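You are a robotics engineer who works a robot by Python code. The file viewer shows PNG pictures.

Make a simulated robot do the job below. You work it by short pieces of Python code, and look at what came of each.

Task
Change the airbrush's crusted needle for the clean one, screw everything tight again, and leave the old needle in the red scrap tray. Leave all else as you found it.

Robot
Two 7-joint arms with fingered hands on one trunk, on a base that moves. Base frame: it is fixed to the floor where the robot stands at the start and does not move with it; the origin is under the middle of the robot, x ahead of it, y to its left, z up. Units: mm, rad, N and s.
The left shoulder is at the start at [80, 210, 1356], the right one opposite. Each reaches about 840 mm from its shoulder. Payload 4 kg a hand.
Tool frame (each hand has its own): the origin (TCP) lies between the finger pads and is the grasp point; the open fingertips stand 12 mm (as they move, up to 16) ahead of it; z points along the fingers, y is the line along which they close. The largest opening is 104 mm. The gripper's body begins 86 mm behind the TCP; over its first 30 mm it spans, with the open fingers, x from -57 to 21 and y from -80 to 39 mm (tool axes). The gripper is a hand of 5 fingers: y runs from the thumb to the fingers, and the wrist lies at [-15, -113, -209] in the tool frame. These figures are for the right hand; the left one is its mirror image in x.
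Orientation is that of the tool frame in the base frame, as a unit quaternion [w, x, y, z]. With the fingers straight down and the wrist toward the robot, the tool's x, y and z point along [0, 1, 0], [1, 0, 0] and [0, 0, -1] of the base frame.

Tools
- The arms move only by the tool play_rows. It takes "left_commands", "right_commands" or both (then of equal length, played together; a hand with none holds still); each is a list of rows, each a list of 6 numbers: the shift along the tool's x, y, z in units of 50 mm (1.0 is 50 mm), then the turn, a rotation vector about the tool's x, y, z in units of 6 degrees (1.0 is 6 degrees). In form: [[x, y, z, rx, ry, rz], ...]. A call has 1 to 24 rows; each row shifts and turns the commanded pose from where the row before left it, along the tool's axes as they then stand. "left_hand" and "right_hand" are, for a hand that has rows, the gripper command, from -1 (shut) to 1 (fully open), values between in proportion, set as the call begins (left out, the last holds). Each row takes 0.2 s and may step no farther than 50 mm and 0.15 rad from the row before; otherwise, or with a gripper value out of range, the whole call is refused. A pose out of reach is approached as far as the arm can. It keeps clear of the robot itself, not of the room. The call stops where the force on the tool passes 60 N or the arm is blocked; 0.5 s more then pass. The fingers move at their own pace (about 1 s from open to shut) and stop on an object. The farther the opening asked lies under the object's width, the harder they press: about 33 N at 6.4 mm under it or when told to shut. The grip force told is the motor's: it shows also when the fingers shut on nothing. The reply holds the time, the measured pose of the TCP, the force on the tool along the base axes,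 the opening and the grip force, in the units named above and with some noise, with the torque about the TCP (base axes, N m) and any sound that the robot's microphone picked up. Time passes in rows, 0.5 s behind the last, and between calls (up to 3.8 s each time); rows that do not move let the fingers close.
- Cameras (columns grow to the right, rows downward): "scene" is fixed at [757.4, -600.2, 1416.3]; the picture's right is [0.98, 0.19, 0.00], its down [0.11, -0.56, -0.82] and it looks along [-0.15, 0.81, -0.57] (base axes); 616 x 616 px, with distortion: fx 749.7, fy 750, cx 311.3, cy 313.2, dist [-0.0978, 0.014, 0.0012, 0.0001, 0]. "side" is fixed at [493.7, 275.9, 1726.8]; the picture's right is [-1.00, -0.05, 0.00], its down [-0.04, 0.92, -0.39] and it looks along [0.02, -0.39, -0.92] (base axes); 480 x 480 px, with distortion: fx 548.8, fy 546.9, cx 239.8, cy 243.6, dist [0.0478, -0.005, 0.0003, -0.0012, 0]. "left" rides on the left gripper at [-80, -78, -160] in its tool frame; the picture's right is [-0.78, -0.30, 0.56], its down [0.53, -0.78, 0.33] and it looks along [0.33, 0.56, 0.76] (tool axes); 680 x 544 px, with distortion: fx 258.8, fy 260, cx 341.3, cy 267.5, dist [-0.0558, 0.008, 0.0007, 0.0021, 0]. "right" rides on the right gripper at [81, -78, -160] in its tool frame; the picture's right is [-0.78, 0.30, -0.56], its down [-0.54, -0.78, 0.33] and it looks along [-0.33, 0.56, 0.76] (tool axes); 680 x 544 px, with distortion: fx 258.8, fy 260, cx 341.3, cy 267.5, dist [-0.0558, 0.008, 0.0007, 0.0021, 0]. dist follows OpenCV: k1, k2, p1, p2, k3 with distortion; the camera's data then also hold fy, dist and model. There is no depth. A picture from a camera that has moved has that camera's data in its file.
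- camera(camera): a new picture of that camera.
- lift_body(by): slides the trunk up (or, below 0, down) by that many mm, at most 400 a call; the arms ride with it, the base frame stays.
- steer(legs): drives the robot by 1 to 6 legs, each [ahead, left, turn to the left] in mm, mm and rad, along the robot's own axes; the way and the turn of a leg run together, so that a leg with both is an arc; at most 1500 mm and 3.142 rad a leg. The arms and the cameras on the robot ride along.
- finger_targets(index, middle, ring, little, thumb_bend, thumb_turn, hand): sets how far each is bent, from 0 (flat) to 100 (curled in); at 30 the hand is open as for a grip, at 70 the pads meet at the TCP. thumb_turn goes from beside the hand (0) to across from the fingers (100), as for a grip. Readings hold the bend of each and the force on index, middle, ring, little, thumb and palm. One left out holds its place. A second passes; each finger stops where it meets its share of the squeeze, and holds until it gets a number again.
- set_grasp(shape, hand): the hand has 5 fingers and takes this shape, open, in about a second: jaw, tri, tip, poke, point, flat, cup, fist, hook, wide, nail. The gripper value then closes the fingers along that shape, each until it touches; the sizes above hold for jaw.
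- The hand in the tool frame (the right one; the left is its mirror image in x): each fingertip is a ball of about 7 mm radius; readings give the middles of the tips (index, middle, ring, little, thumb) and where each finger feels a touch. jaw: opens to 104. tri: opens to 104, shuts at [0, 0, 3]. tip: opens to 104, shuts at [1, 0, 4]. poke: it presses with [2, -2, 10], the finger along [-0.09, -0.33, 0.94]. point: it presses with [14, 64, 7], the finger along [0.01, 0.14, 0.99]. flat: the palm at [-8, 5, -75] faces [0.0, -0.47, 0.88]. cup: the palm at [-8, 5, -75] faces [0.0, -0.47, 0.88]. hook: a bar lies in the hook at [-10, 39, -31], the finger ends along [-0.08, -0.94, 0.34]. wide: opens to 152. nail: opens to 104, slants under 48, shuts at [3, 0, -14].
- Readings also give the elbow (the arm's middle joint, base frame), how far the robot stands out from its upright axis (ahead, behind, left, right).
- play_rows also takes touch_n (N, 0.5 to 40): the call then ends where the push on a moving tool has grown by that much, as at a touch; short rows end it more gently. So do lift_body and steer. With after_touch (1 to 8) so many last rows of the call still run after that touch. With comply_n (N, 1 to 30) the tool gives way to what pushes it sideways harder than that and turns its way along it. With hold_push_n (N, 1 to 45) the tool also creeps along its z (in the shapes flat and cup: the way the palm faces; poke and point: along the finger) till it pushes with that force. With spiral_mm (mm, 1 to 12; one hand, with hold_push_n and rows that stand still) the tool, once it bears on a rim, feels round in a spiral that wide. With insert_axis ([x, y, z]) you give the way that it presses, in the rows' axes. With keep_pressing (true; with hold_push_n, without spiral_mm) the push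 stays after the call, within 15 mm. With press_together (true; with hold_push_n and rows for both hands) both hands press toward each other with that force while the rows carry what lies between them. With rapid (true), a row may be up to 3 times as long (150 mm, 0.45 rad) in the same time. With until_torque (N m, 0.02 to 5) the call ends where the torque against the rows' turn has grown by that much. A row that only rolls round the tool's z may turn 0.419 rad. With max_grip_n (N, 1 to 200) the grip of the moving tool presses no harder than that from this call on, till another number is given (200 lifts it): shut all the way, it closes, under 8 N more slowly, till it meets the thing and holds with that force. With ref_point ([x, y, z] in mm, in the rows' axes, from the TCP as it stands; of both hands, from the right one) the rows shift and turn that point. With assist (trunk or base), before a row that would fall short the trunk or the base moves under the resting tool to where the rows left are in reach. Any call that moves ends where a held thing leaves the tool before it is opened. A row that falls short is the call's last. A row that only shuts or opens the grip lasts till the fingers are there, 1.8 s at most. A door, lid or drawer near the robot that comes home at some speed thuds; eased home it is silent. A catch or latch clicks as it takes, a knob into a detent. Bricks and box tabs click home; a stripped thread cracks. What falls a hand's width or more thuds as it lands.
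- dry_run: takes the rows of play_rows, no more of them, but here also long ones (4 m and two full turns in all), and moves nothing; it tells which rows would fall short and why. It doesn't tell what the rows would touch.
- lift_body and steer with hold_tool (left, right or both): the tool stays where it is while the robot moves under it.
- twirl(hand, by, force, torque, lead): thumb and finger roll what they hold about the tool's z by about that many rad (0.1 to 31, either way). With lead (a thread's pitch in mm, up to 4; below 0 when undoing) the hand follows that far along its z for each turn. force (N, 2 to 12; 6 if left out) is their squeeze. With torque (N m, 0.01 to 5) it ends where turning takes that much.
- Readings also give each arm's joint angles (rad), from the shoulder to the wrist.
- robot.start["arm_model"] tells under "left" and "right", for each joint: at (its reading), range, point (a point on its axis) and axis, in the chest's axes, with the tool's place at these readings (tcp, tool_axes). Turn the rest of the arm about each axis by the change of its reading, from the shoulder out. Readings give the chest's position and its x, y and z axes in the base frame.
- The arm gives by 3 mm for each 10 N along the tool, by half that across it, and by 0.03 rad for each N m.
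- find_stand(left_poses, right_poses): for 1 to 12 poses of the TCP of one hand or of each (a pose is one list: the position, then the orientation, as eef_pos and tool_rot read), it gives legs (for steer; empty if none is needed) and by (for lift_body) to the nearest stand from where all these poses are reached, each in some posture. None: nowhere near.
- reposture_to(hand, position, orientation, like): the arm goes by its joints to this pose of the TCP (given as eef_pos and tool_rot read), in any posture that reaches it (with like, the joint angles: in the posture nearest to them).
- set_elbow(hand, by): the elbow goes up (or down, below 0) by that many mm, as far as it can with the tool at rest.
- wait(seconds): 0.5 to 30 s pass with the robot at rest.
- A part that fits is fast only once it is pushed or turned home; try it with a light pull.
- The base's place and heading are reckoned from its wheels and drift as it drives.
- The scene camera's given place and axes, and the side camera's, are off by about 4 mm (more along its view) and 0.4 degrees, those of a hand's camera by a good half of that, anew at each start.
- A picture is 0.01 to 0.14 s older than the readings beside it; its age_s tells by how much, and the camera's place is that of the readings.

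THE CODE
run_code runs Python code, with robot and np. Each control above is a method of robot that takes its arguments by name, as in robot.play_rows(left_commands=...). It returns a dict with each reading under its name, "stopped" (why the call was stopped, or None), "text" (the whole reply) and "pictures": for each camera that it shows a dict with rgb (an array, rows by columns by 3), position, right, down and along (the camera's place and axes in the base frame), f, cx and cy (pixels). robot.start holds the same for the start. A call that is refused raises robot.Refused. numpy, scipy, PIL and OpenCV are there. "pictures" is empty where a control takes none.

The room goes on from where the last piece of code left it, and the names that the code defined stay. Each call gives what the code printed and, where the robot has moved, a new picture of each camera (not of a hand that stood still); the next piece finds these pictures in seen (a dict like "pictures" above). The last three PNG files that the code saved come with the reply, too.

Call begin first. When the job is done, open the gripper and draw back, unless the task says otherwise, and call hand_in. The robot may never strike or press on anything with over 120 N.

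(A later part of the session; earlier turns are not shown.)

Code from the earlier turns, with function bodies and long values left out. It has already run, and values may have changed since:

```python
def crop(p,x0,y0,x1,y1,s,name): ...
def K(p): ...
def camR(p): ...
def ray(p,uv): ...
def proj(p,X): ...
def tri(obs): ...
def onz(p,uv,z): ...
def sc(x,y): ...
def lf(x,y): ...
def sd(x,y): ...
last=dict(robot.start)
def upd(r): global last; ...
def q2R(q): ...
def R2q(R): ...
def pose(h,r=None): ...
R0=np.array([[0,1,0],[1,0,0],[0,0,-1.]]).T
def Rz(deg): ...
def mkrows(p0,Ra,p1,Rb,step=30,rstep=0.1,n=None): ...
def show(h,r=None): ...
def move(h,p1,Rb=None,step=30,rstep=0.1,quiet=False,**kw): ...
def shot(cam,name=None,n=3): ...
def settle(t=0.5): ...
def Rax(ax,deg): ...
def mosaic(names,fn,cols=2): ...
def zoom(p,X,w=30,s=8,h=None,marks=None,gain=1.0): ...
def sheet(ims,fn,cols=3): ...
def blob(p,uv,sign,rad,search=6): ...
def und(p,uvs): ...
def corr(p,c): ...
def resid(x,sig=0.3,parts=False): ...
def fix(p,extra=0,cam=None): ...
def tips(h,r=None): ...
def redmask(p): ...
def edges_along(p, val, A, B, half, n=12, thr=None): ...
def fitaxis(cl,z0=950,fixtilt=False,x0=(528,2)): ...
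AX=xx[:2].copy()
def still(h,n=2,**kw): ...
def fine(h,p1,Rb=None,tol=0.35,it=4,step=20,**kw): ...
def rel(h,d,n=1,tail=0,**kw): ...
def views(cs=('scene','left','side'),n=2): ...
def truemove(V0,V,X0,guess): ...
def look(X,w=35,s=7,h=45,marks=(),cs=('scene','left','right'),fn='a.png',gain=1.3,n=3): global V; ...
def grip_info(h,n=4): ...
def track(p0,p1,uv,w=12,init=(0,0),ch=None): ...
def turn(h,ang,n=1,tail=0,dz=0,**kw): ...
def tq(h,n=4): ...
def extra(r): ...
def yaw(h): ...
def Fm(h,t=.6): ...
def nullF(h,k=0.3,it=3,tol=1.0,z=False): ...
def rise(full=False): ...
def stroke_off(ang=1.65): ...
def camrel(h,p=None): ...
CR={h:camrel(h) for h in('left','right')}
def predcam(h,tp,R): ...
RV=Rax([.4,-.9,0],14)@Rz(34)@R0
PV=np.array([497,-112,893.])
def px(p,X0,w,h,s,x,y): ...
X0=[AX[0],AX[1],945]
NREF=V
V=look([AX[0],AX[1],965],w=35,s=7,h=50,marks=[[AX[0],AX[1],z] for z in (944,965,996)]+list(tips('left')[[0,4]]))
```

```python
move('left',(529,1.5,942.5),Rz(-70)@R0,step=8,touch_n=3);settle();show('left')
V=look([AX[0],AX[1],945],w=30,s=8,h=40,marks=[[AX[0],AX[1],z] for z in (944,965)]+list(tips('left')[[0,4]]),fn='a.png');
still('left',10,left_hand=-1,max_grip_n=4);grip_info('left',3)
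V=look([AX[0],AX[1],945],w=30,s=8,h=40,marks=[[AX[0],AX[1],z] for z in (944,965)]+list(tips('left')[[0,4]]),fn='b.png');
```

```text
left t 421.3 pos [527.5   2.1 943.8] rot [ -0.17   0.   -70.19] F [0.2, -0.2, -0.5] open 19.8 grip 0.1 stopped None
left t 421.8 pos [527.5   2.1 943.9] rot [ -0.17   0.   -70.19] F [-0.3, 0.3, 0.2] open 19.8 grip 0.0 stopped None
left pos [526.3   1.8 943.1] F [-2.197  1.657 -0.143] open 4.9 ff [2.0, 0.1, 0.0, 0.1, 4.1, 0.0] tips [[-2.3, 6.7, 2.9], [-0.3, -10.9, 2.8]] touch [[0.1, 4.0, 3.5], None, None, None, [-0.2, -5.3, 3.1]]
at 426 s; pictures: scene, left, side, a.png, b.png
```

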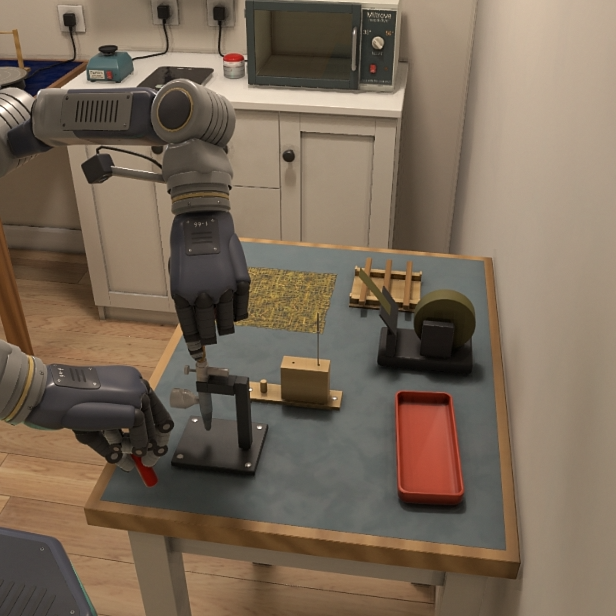

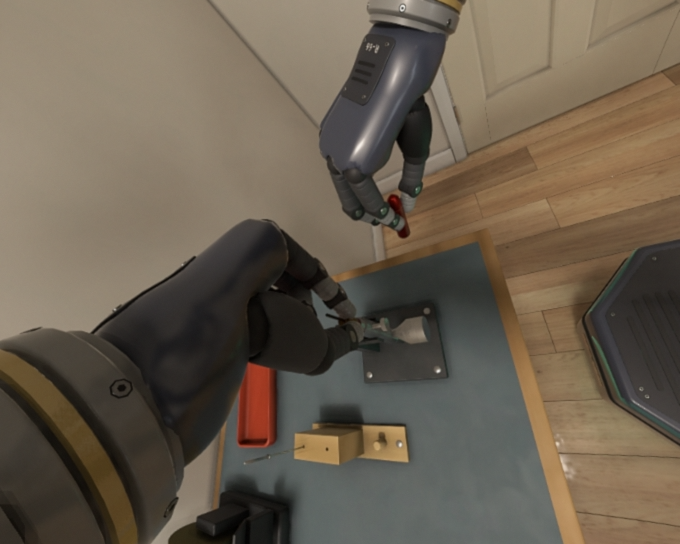

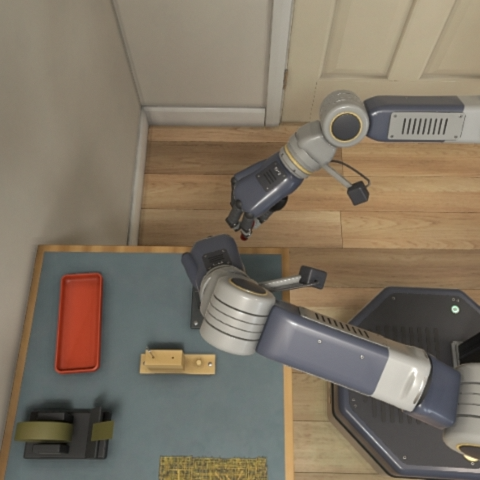

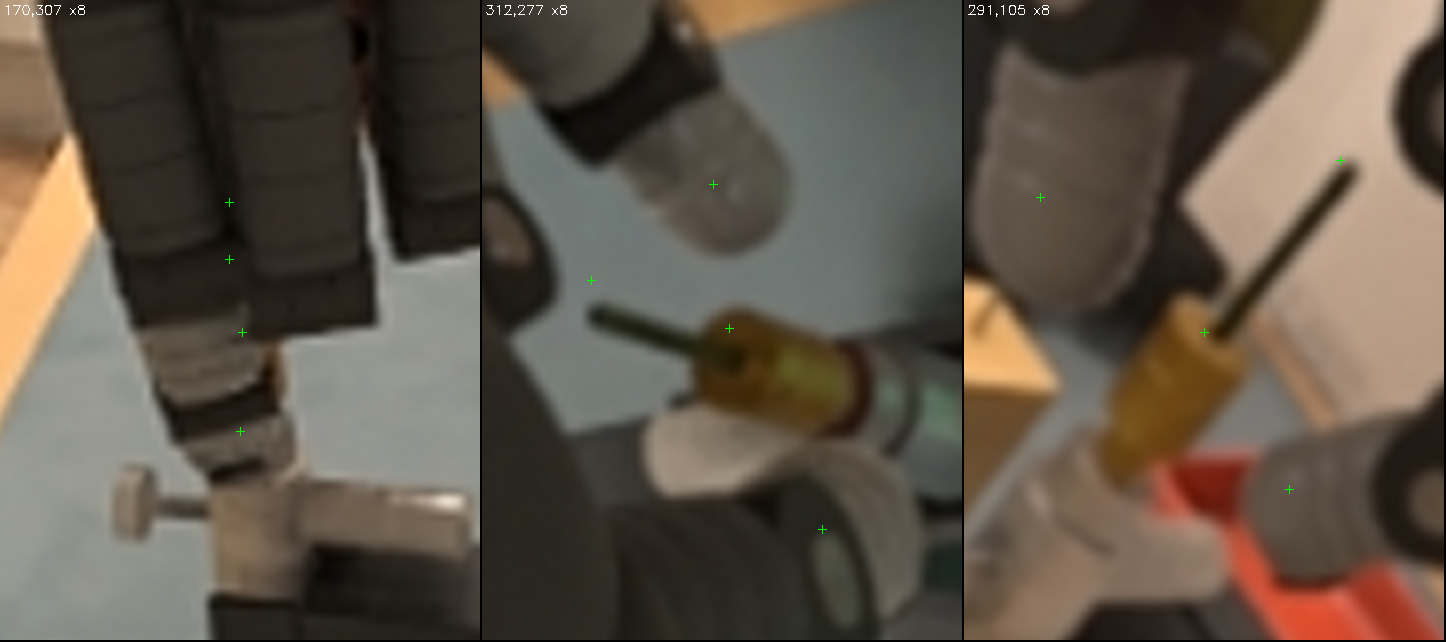

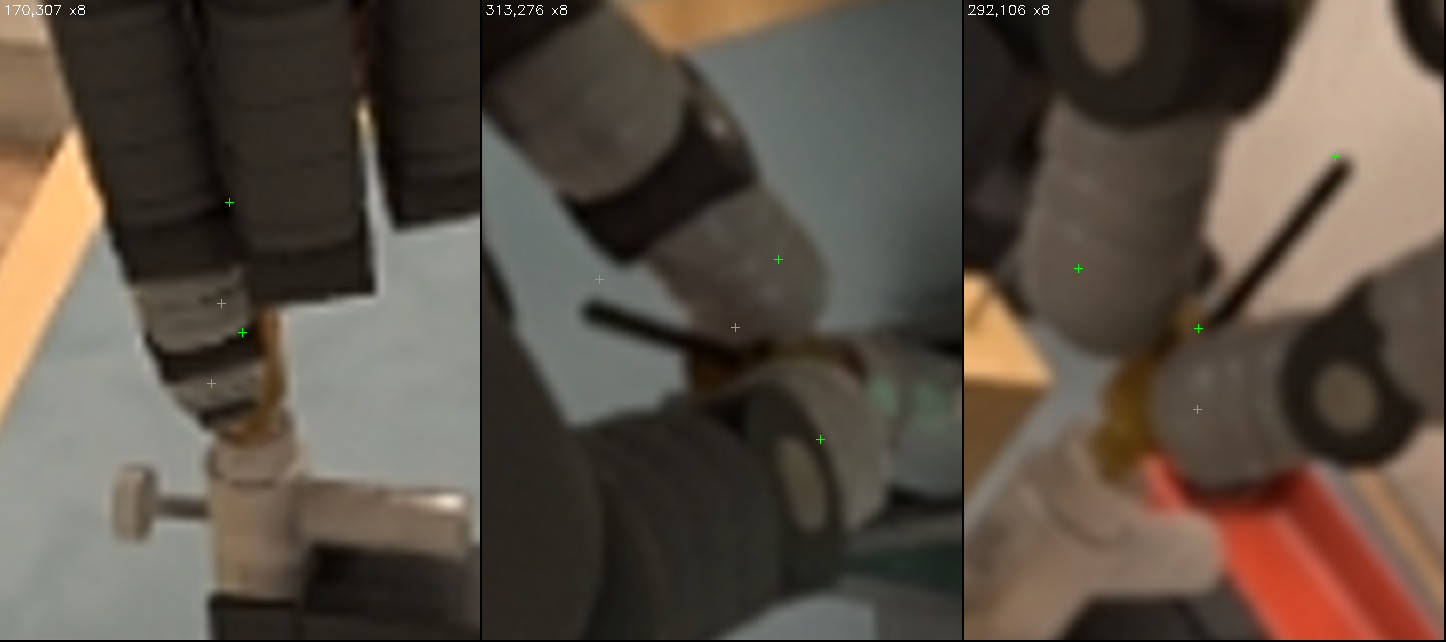

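```python
def Ft(h,t=.8): return pose(h)[1].T@Fm(h,t)
still('left',4,left_hand=-0.62,max_grip_n=200)
rel('left',(2.0,1.3,-1.5),tail=2);show('left')
still('left',10,left_hand=-1,max_grip_n=4);grip_info('left',2);print(Ft('left'))
V=look([AX[0],AX[1],945],w=30,s=8,h=40,marks=[[AX[0],AX[1],z] for z in (944,965)]+list(tips('left')[[0,4]]),fn='b.png');
```

```text
left t 428.5 pos [528.7   2.6 942. ] rot [ -0.26   0.09 -70.3 ] F [-0.6, 0.5, -0.4] open 18.7 grip 0.0 stopped None
left pos [528.6   2.3 942. ] F [ 0.23 -0.59 -0.18] open 3.8 ff [4.7, 0.0, 0.0, 0.0, 4.1, 0.0] tips [[-1.0, 9.3, 5.0], [-0.3, -10.6, 2.8]] touch [[-0.9, 5.0, 4.1], None, None, None, [0.2, -4.9, 2.9]]
[ 0.128  0.323 -0.18 ]
at 433 s; pictures: scene, side, b.png
```

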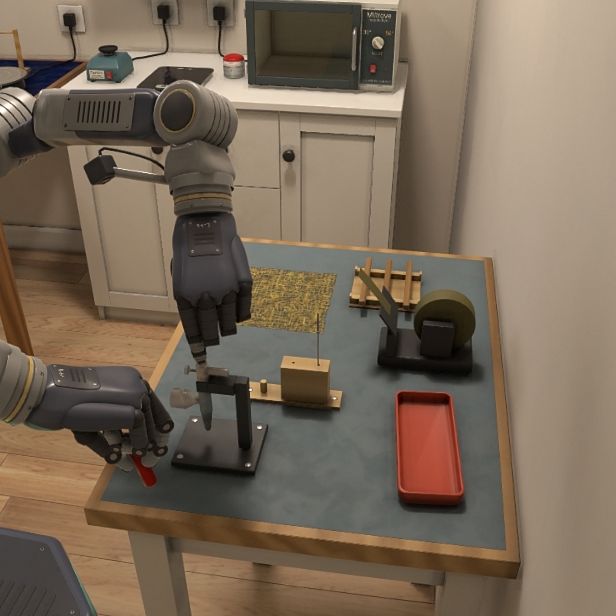

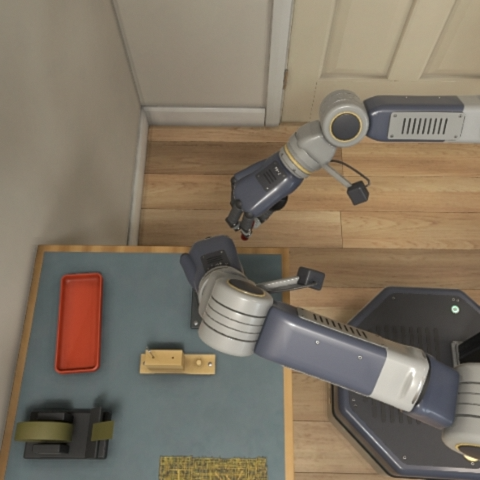

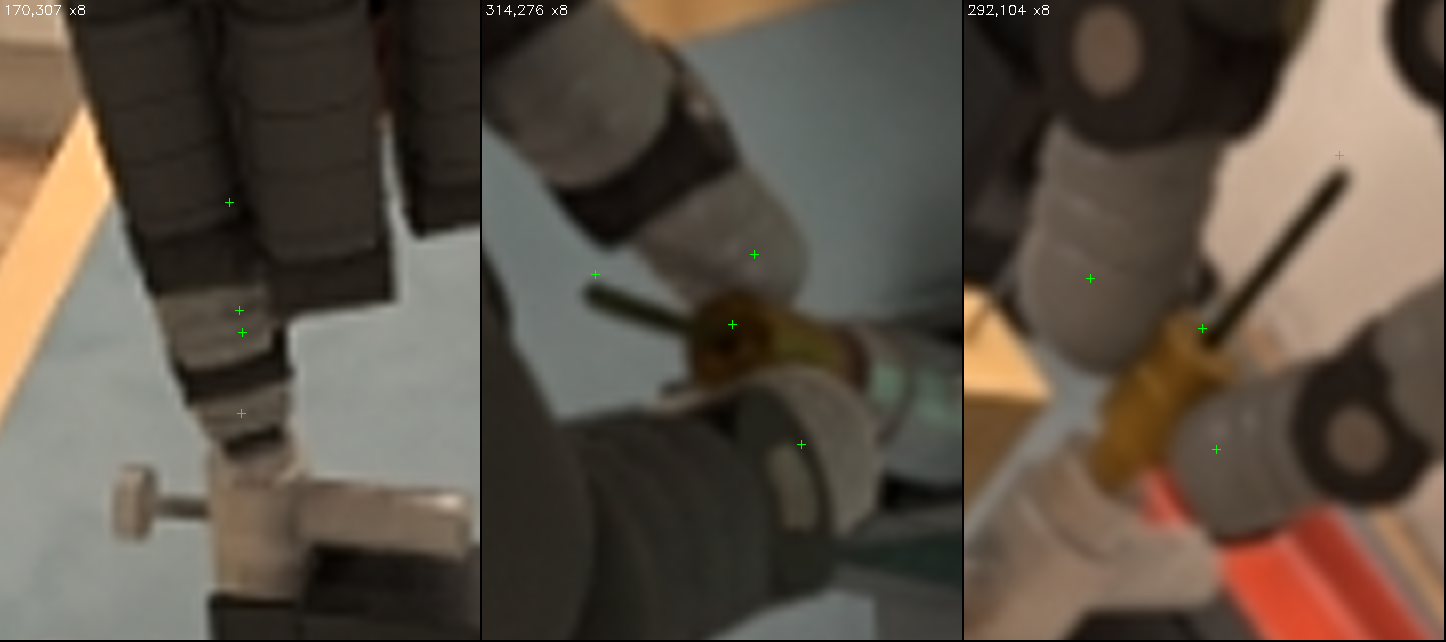

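```python
NUTGRIP=fix(shot('left',n=4))
still('left',5,left_hand=-1,max_grip_n=9);grip_info('left',1)
print(tq('left',8))
RPL=[-0.5,-0.3,0]
for i in range(8):
    r=turn('left',-0.1,2,ref_point=RPL);T,F_=tq('left',8);print(round(yaw('left')),T,pose('left')[1].T@F_,pose('left')[0],r['left_finger forces'],np.array(last['left_fingertips'])[[0,4],:2].tolist(),r['stopped'],extra(r))
    if np.linalg.norm(F_)>4 or r['left_finger forces'][4]<3: break
```

```text
left pos [528.7   2.2 942.1] F [ 0.47 -0.63 -0.01] open 2.5 ff [6.2, 0.0, 0.1, 0.1, 5.8, 0.0] tips [[-1.2, 9.4, 5.5], [-0.3, -10.6, 2.8]] touch [[-1.8, 3.8, 4.1], None, None, None, [0.5, -5.2, 2.9]]
(array([ 0.004, -0.001,  0.015]), array([ 0.05, -0.91,  0.12]))
-64 [-0.015 -0.003 -0.005] [-1.73   0.709 -0.051] [530.    2.8 942.4] [8.5, 0.1, 0.0, 0.1, 8.0, 0.1] [[-1.5, 7.8], [0.3, -10.7]] None []
-59 [-0.015  0.009 -0.026] [-2.44   0.856  0.151] [530.2   3.1 942.5] [9.6, 0.0, 0.0, 0.0, 8.2, 0.0] [[-1.5, 7.8], [0.8, -10.7]] None []
-53 [-0.019  0.004 -0.04 ] [-2.002  0.946  0.1  ] [530.    2.9 942.2] [10.5, 0.1, 0.0, 0.0, 9.6, 0.0] [[-1.5, 7.8], [0.0, -11.0]] None []
-47 [-0.008  0.006 -0.017] [ 0.254 -0.188 -0.071] [531.    3.5 942.8] [5.0, 0.0, 0.0, 0.0, 6.0, 0.0] [[-0.4, 8.5], [-0.7, -11.4]] None []
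-42 [-0.002 -0.001 -0.039] [ 0.767 -1.033 -0.093] [530.8   2.6 941.8] [3.8, 0.0, 0.1, 0.1, 5.3, 0.1] [[-0.4, 8.5], [0.5, -13.0]] None []
-36 [ 0.006 -0.005 -0.019] [ 1.083 -1.235  0.147] [530.9   3.  941.7] [3.5, 0.0, 0.0, 0.1, 5.3, 0.1] [[-2.0, 8.9], [0.5, -13.0]] None []
-30 [-0.002 -0.004 -0.004] [ 1.664 -1.677 -0.111] [531.5   3.8 942.5] [6.5, 0.0, 0.0, 0.1, 8.0, 0.0] [[-1.5, 7.6], [-1.0, -11.1]] None []
-24 [-0.008 -0.014 -0.003] [ 1.069 -1.459 -1.21 ] [529.6   4.2 941.6] [7.9, 0.0, 0.0, 0.0, 9.5, 0.0] [[-1.5, 7.6], [-0.4, -10.8]] None []
at 478 s; pictures: scene, left, side
```

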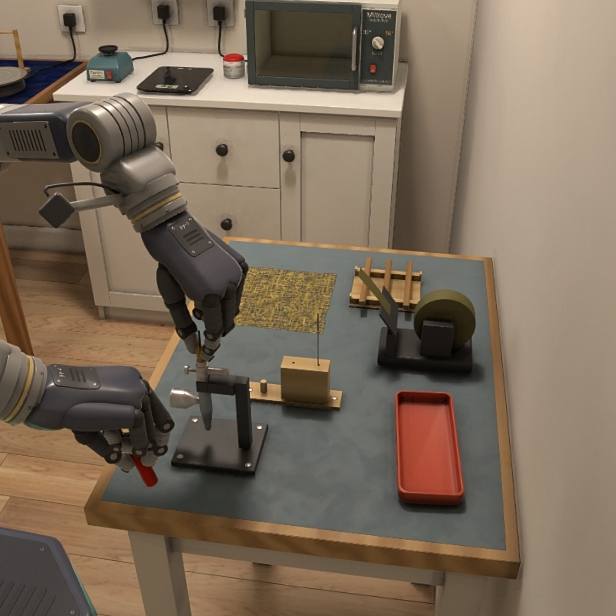

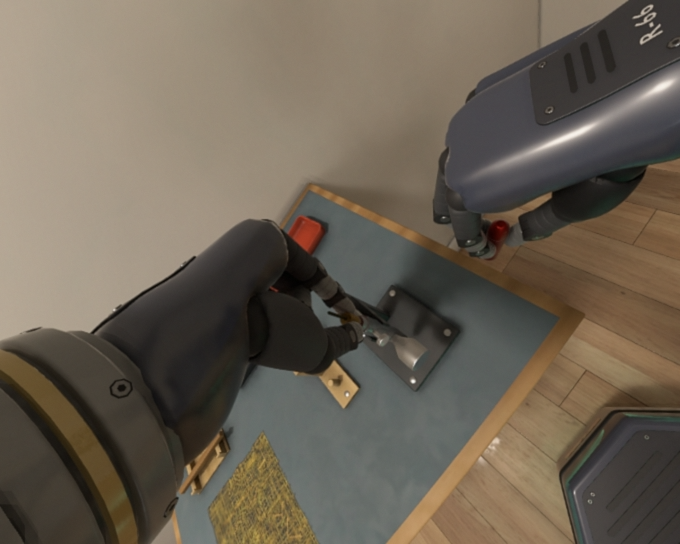

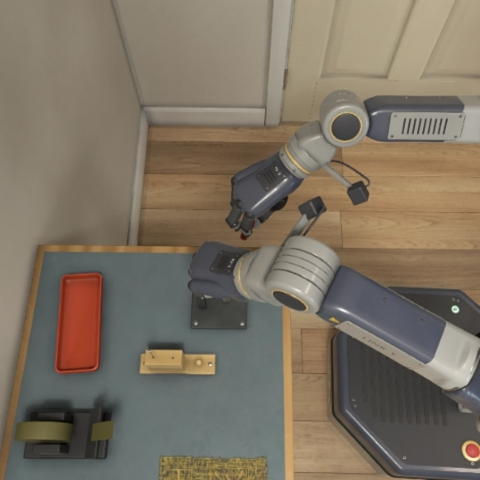

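```python
def center(h,k=(-0.0,0.4)):
    f=Ft(h);return f
def nutrise():
    a=NREF[0];b=fix(shot('scene',n=5))
    return round(float(track(a,b,proj(a,[AX[0],AX[1],944.5]),4,ch=(1,0,-1))[1]/-.76),2), round(float(track(a,b,proj(a,[AX[0],AX[1],966.5]),3,ch=(1,0,-1))[1]/-.76),2)
still('left',3,left_hand=-1,max_grip_n=6)
r=turn('left',-0.25,3,ref_point=RPL);print(round(yaw('left')),tq('left',4),r['stopped'])
for k in range(2):
    still('left',4,left_hand=-0.62,max_grip_n=200)
    turn('left',1.2,8,tail=2,ref_point=RPL);show('left')
    still('left',10,left_hand=-1,max_grip_n=5);f=Ft('left');print(f,last['left_finger forces'],last.get('left_touch'))
    if np.linalg.norm(f)>2.2: print('off centre');break
    r=turn('left',-1.2,10,dz=-.12,ref_point=RPL);print(round(yaw('left')),tq('left',6),last['left_finger forces'],r['stopped'],extra(r))
still('left',4,left_hand=-0.62,max_grip_n=200)
print(nutrise())
V=look([AX[0],AX[1],945],w=30,s=8,h=40,marks=[[AX[0],AX[1],z] for z in (944,965)],fn='b.png');
```

```text
-10 (array([ 0.005, -0.015, -0.022]), array([-0.21,  1.26,  0.07])) None
left t 486.1 pos [530.3   5.  942.1] rot [  0.09   0.09 -78.64] F [0.2, 0.2, -0.5] open 17.5 grip 0.0 stopped None
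[ 1.532  2.123 -0.18 ] [6.7, 0.0, 0.0, 0.0, 4.2, 0.1] [[-1.7, 4.5, 4.7], None, None, None, [-1.8, -4.9, 3.1]]
off centre
(-4.13, 9.96)
at 491 s; pictures: scene, left, side, b.png
```

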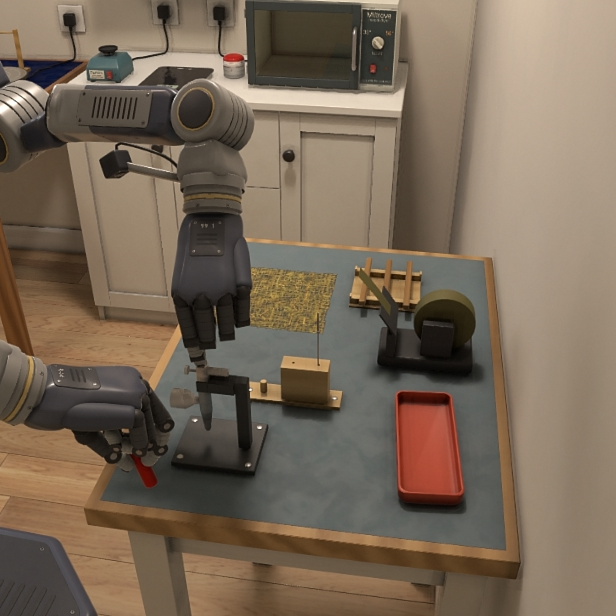

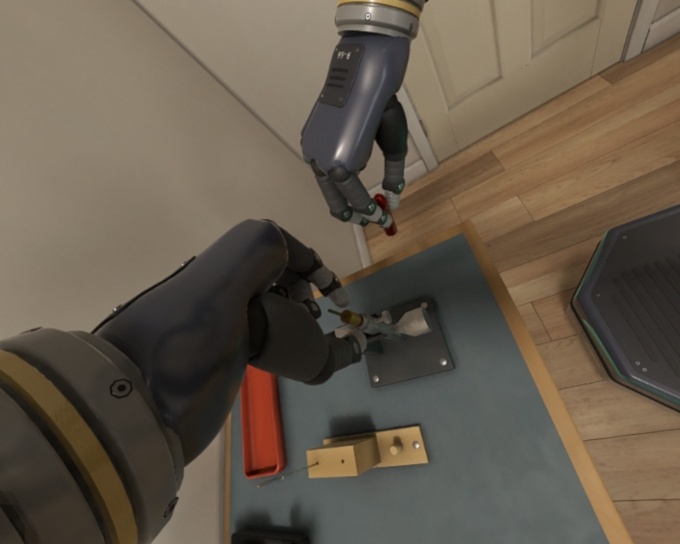

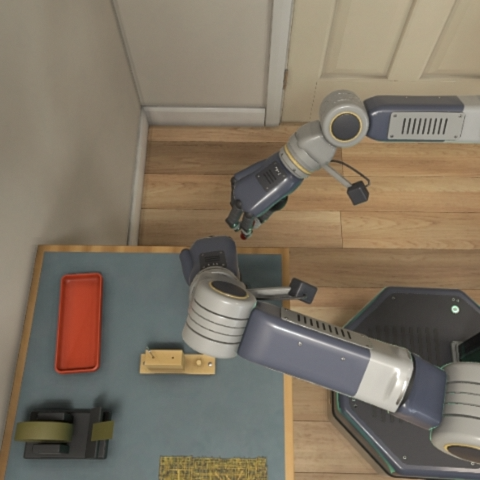

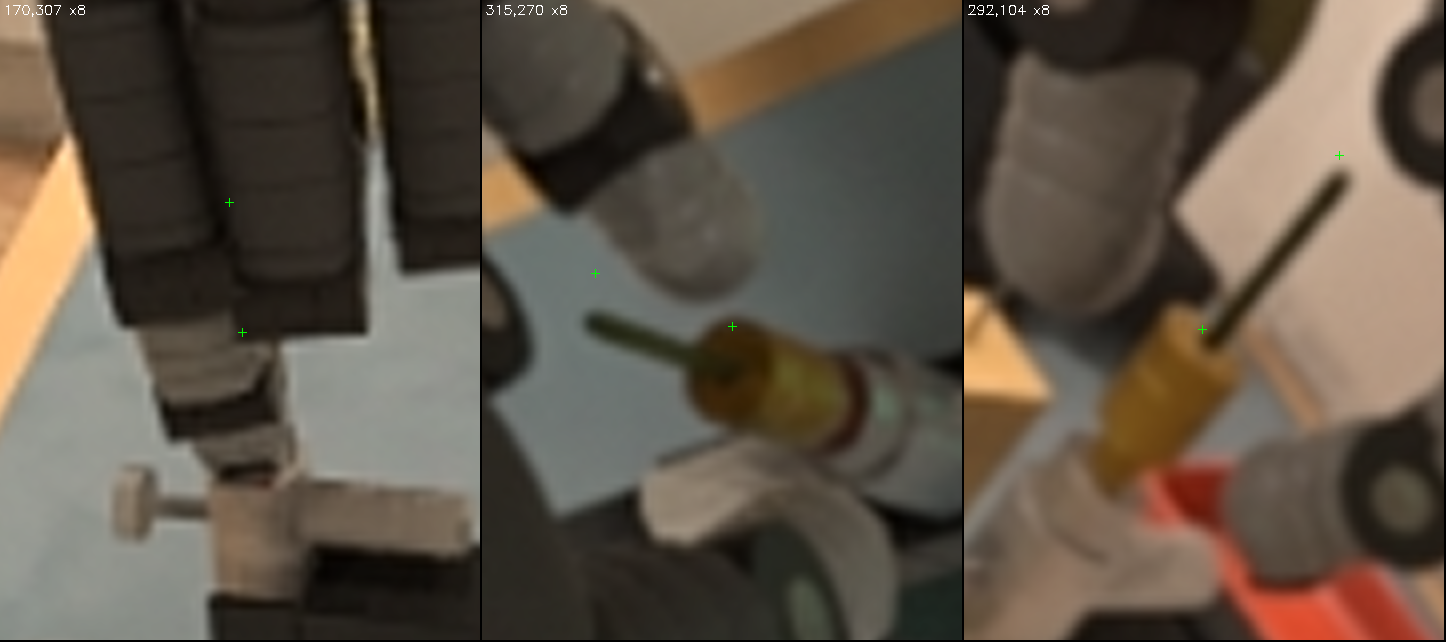

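```python
def relt(h,d,**kw): return rel(h,pose(h)[1]@np.array(d,float),**kw)
def nutpix(p,uv0=(347,317)):
    f=p['rgbf'];x0,y0=int(uv0[0])-16,int(uv0[1])-16;w=f[y0:y0+33,x0:x0+33]
    m=np.clip(((w[...,0]+w[...,1])/2-w[...,2])/((w[...,0]+w[...,1])/2+8)-.3,0,.25)
    yy,xx=np.mgrid[:33,:33];return np.array([x0+(m*xx).sum()/m.sum(),y0+(m*yy).sum()/m.sum()])
def centre_nut(g=5,it=5,tolx=.7,toly=1.0):
    for i in range(it):
        u=nutpix(shot('left',n=2))
        still('left',8,left_hand=-1,max_grip_n=g);f=Ft('left',1.0);t=last.get('left_touch')
        print(' pix',u.round(2),'F',f.round(2),'ff',last['left_finger forces'][0],last['left_finger forces'][4],'touch',t and (t[0],t[4]),pose('left')[0])
        if abs(f[0])<tolx and abs(f[1])<toly: return True
        still('left',3,left_hand=-0.65,max_grip_n=200)
        relt('left',(np.clip(-.8*f[0]*5/g,-2,2),np.clip(.45*f[1],-1.5,1.5),0),tail=1)
    return False
relt('left',(-1.3,1.2,0),tail=1)
for k in range(2):
    if not centre_nut(): break
    r=turn('left',-1.2,10,dz=-.12,ref_point=RPL);print(round(yaw('left')),tq('left',6),last['left_finger forces'],r['stopped'],extra(r))
    still('left',4,left_hand=-0.62,max_grip_n=200)
    if k==0: turn('left',1.2,8,tail=2,ref_point=RPL);show('left')
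print(nutrise())
V=look([AX[0],AX[1],945],w=30,s=8,h=40,marks=[[AX[0],AX[1],z] for z in (944,965)],fn='b.png');
```

```text
pix [349.08 319.25] F [-1.27 -1.06 -0.15] ff 3.7 4.7 touch ([-0.1, 5.4, 3.4], [1.5, -5.1, 3.4]) [527.7   2.7 940.9]
 pix [349.25 320.49] F [-0.16 -0.91  0.31] ff 2.5 3.7 touch ([-1.0, 5.0, 3.5], [1.0, -4.9, 2.7]) [529.5   3.5 941.7]
-10 (array([ 0.008,  0.022, -0.02 ]), array([-1.12,  1.66,  0.57])) [3.6, 0.1, 0.0, 0.1, 6.3, 0.0] None []
left t 510.8 pos [529.3   3.1 941.5] rot [  0.09  -0.09 -78.75] F [0.4, 0.0, -0.1] open 20.1 grip 0.1 stopped None
 pix [349.06 320.11] F [ 0.11  0.04 -0.19] ff 5.0 4.9 touch ([-1.2, 4.8, 4.0], [0.2, -4.6, 2.7]) [529.4   3.2 941.4]
-10 (array([-0.01 ,  0.   , -0.023]), array([-0.08, -0.24,  0.01])) [4.9, 0.0, 0.1, 0.0, 5.1, 0.1] None []
(-1.08, -1.42)
at 522 s; pictures: scene, left, side, b.png
```

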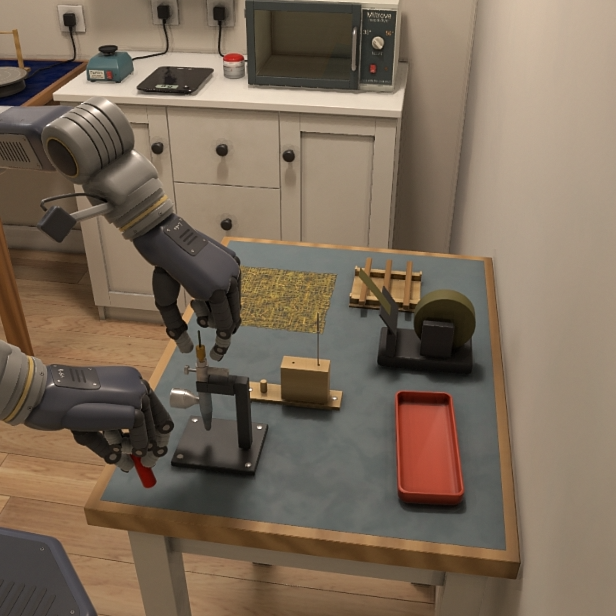

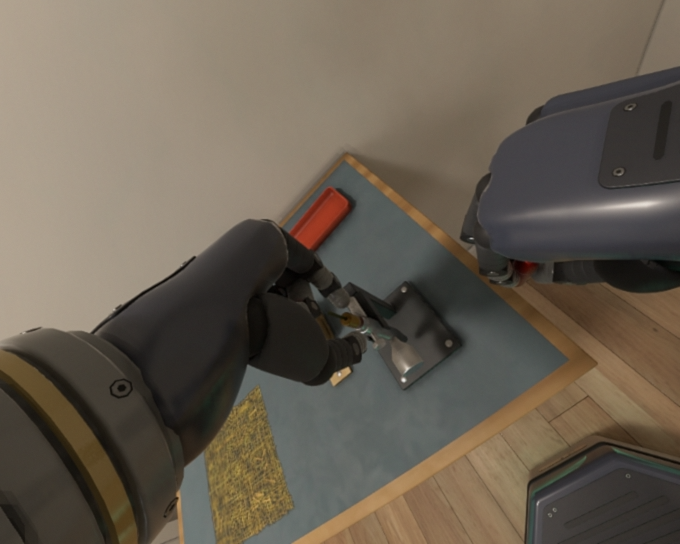

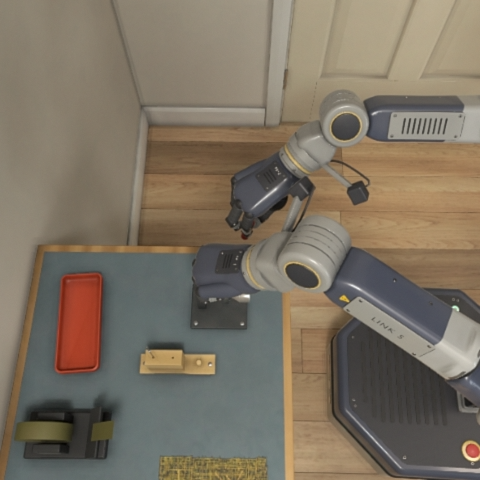

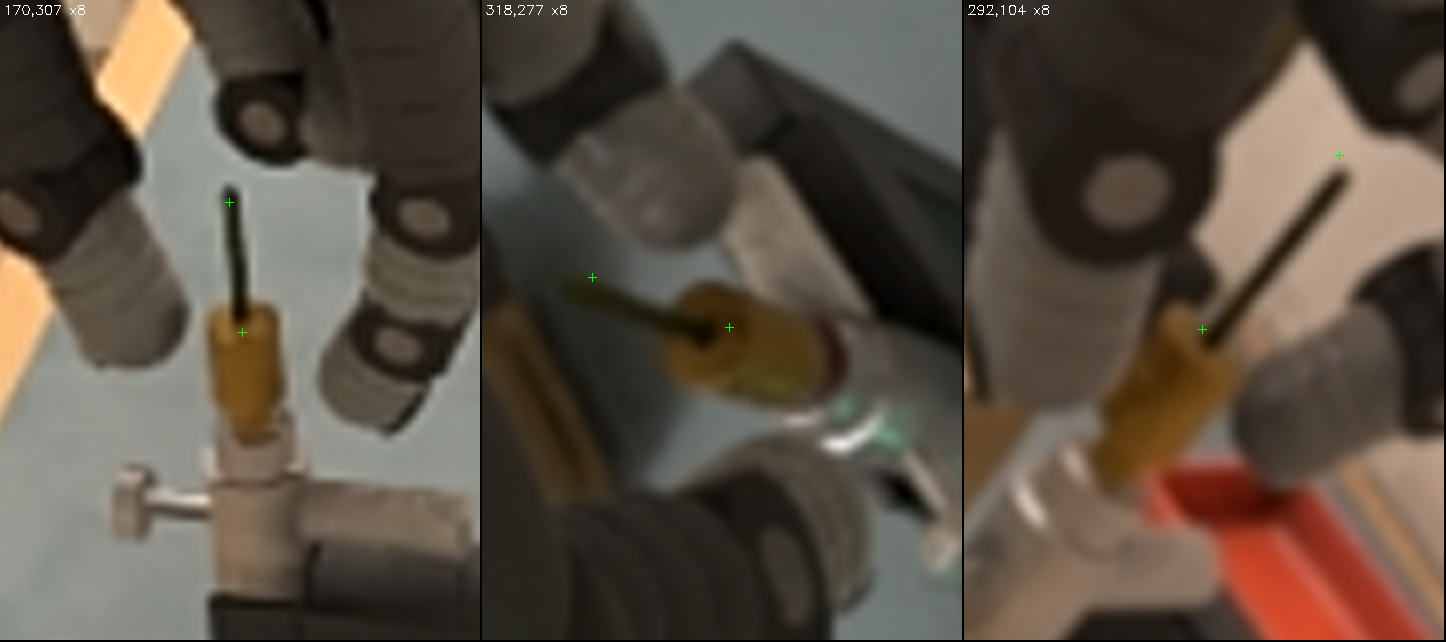

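```python
OPENNUT=V
rel('left',(0,0,20),n=3,tail=2);show('left')
still('left',4,left_hand=-0.85);
V=look([AX[0],AX[1],955],w=30,s=8,h=40,marks=[[AX[0],AX[1],z] for z in (944,965)],fn='a.png');
still('left',8,left_hand=-1,max_grip_n=4);grip_info('left',2);print(Ft('left'))
V=look([AX[0],AX[1],955],w=30,s=8,h=40,marks=[[AX[0],AX[1],z] for z in (944,965)],fn='b.png');
```

```text
left t 523.1 pos [530.8   3.9 961.8] rot [-0.16 -0.16 -9.82] F [0.2, -0.4, 0.1] open 20.4 grip 0.1 stopped None
left pos [530.7   1.4 962.6] F [-0.93  -3.14   0.795] open 3.2 ff [1.9, 0.1, 0.0, 0.0, 2.9, 0.0] tips [[-2.7, 3.6, 2.8], [-1.2, -6.4, 1.5]] touch [[1.8, 0.3, 3.4], None, None, None, [2.2, -1.9, 2.2]]
[-3.393 -0.58  -0.13 ]
at 528 s; pictures: scene, left, side, a.png, b.png
```

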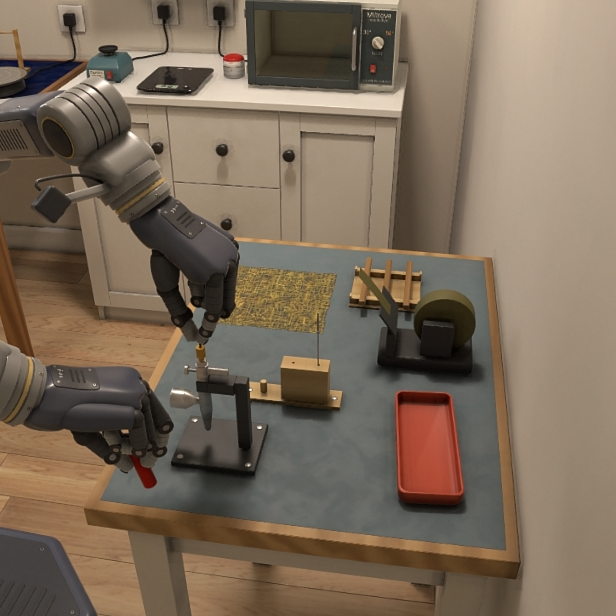

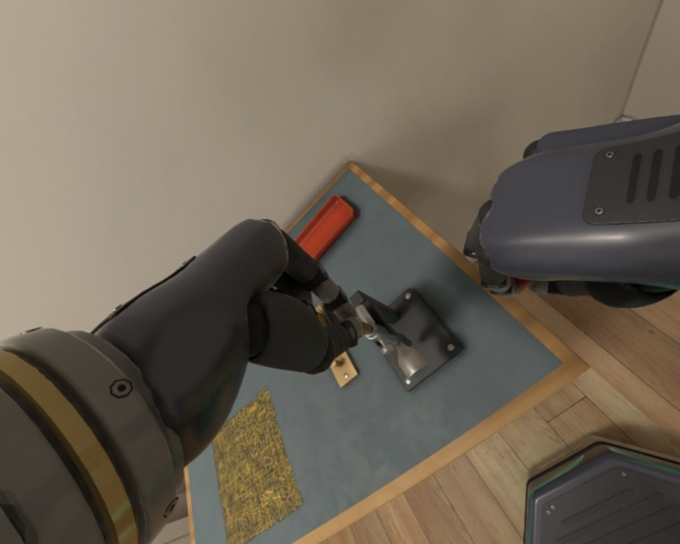

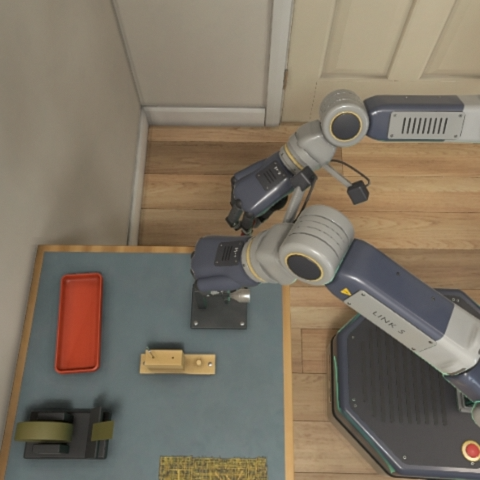

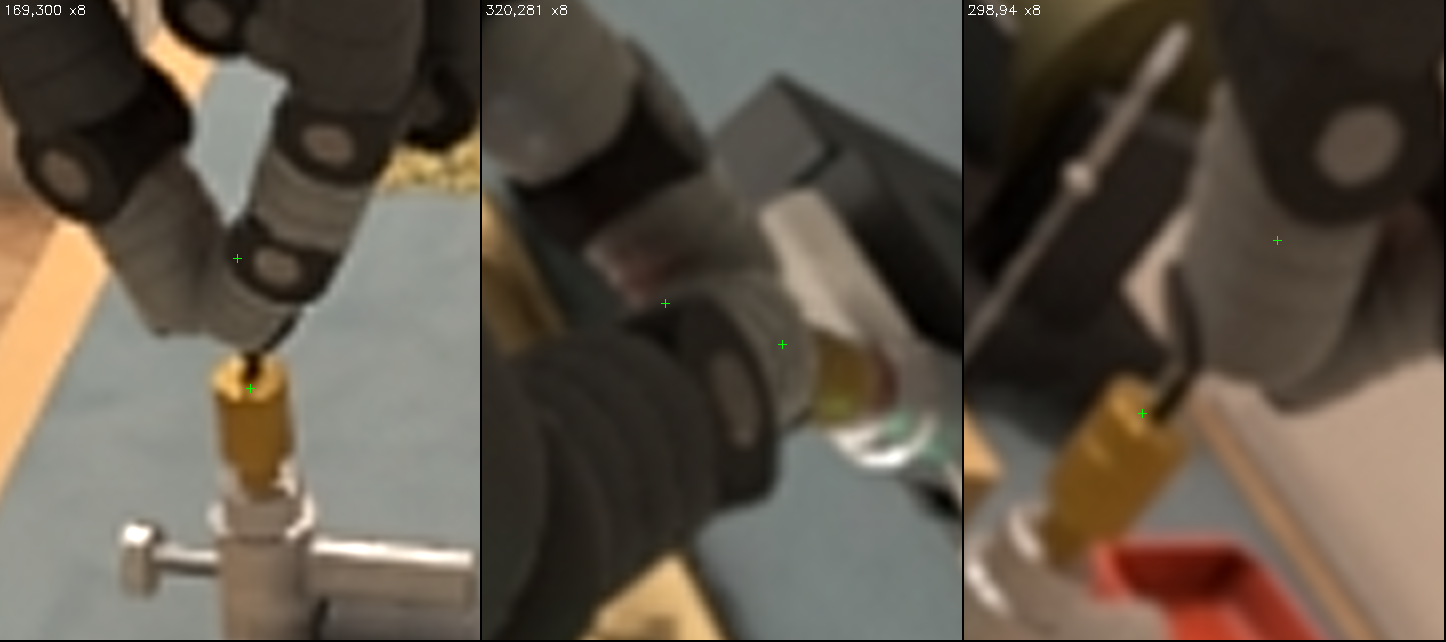

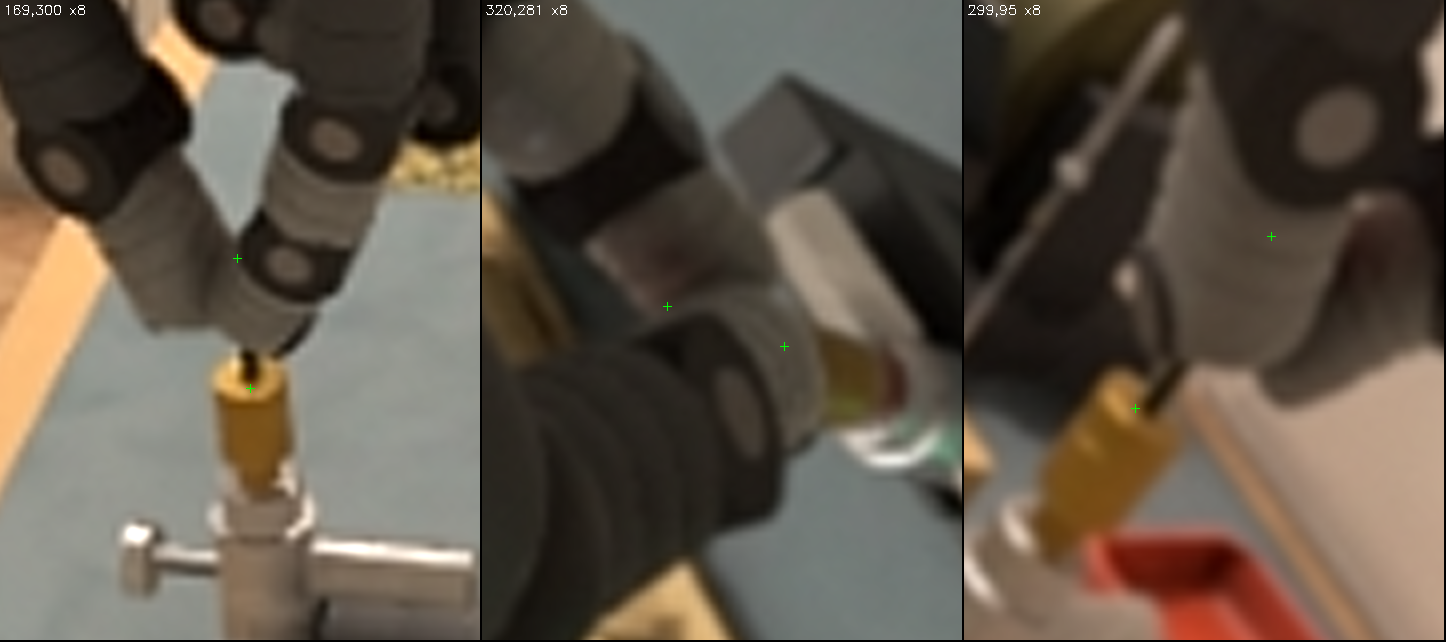

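```python
still('left',5,left_hand=-0.7,max_grip_n=4);grip_info('left',1)
relt('left',(1.2,-0.3,0),tail=2);show('left')
for g in (-0.8,-0.88):
    still('left',8,left_hand=g,max_grip_n=3);grip_info('left',1)
V=look([AX[0],AX[1],955],w=30,s=8,h=40,marks=[[AX[0],AX[1],z] for z in (944,965)],fn='a.png');
```

```text
left pos [530.8   3.  961.7] F [-0.04  0.14  0.23] open 17.4 ff [0.0, 0.1, 0.0, 0.0, 0.1, 0.0] tips [[-0.9, 15.2, 4.1], [0.0, -15.4, 3.5]] touch None
left t 531.5 pos [530.7   3.5 962. ] rot [-0.16 -0.16 -9.82] F [0.6, -0.1, -0.5] open 17.4 grip 0.0 stopped None
left pos [530.7   3.5 962. ] F [ 0.52 -0.12 -0.03] open 11.0 ff [0.0, 0.0, 0.0, 0.0, 0.1, 0.0] tips [[-1.0, 12.8, 3.8], [0.1, -12.8, 3.0]] touch None
left pos [530.7   3.5 962. ] F [-0.04 -0.3   0.37] open 7.3 ff [0.0, 0.0, 0.0, 0.0, 0.0, 0.0] tips [[0.0, 9.8, 3.8], [0.2, -11.1, 3.3]] touch None
at 537 s; pictures: scene, left, side, a.png
```

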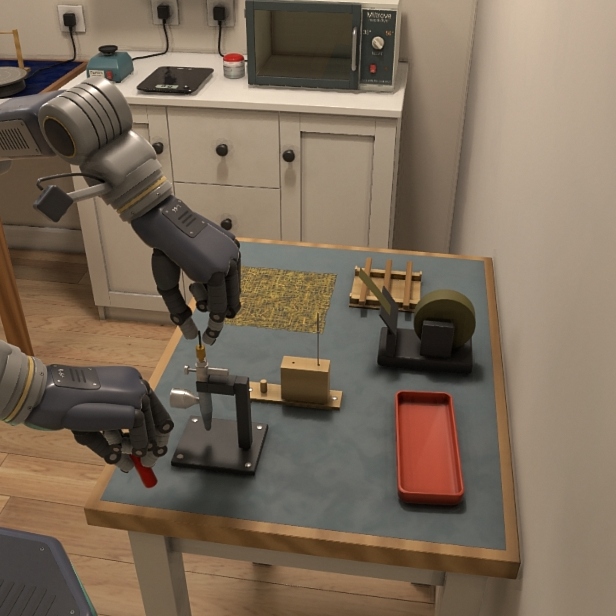

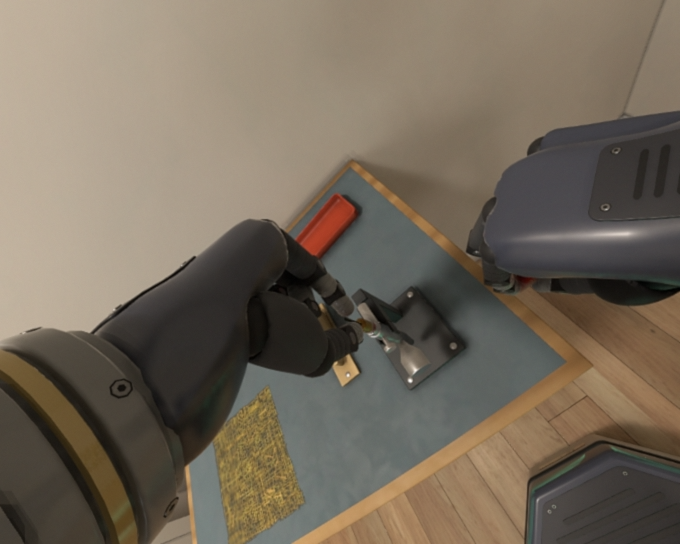

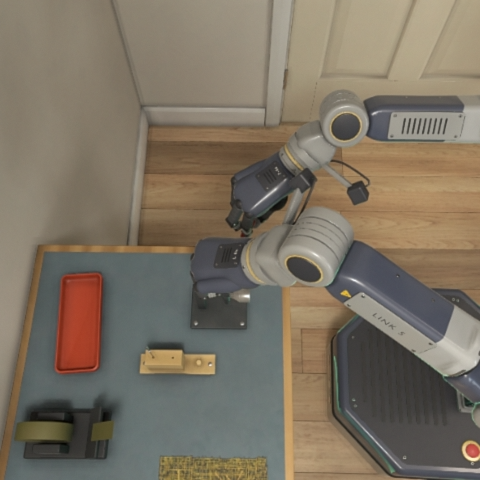

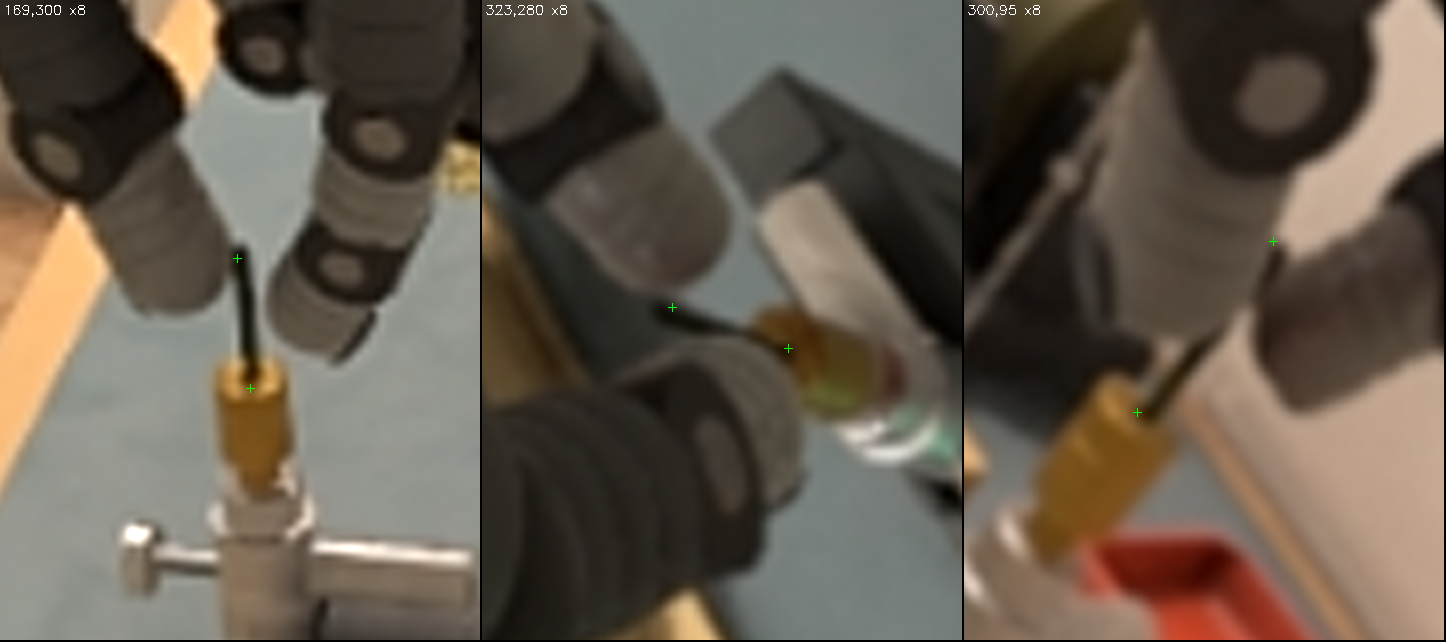

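```python
PRE0=V
still('left',8,left_hand=-1,max_grip_n=3);grip_info('left',2);print(Ft('left'))
V=look([AX[0],AX[1],955],w=30,s=8,h=40,marks=[[AX[0],AX[1],z] for z in (944,965)],fn='b.png');
```

```text
left pos [529.7   5.2 960.9] F [0.105 0.12  0.225] open 0.3 ff [2.4, 0.0, 0.0, 0.0, 2.7, 0.0] tips [[-0.2, 6.0, 4.3], [0.7, -7.3, 2.9]] touch [[-1.4, 1.0, 4.3], None, None, None, [-1.4, -1.5, 2.8]]
[ 0.073 -0.57  -0.172]
at 541 s; pictures: scene, left, side, b.png
```

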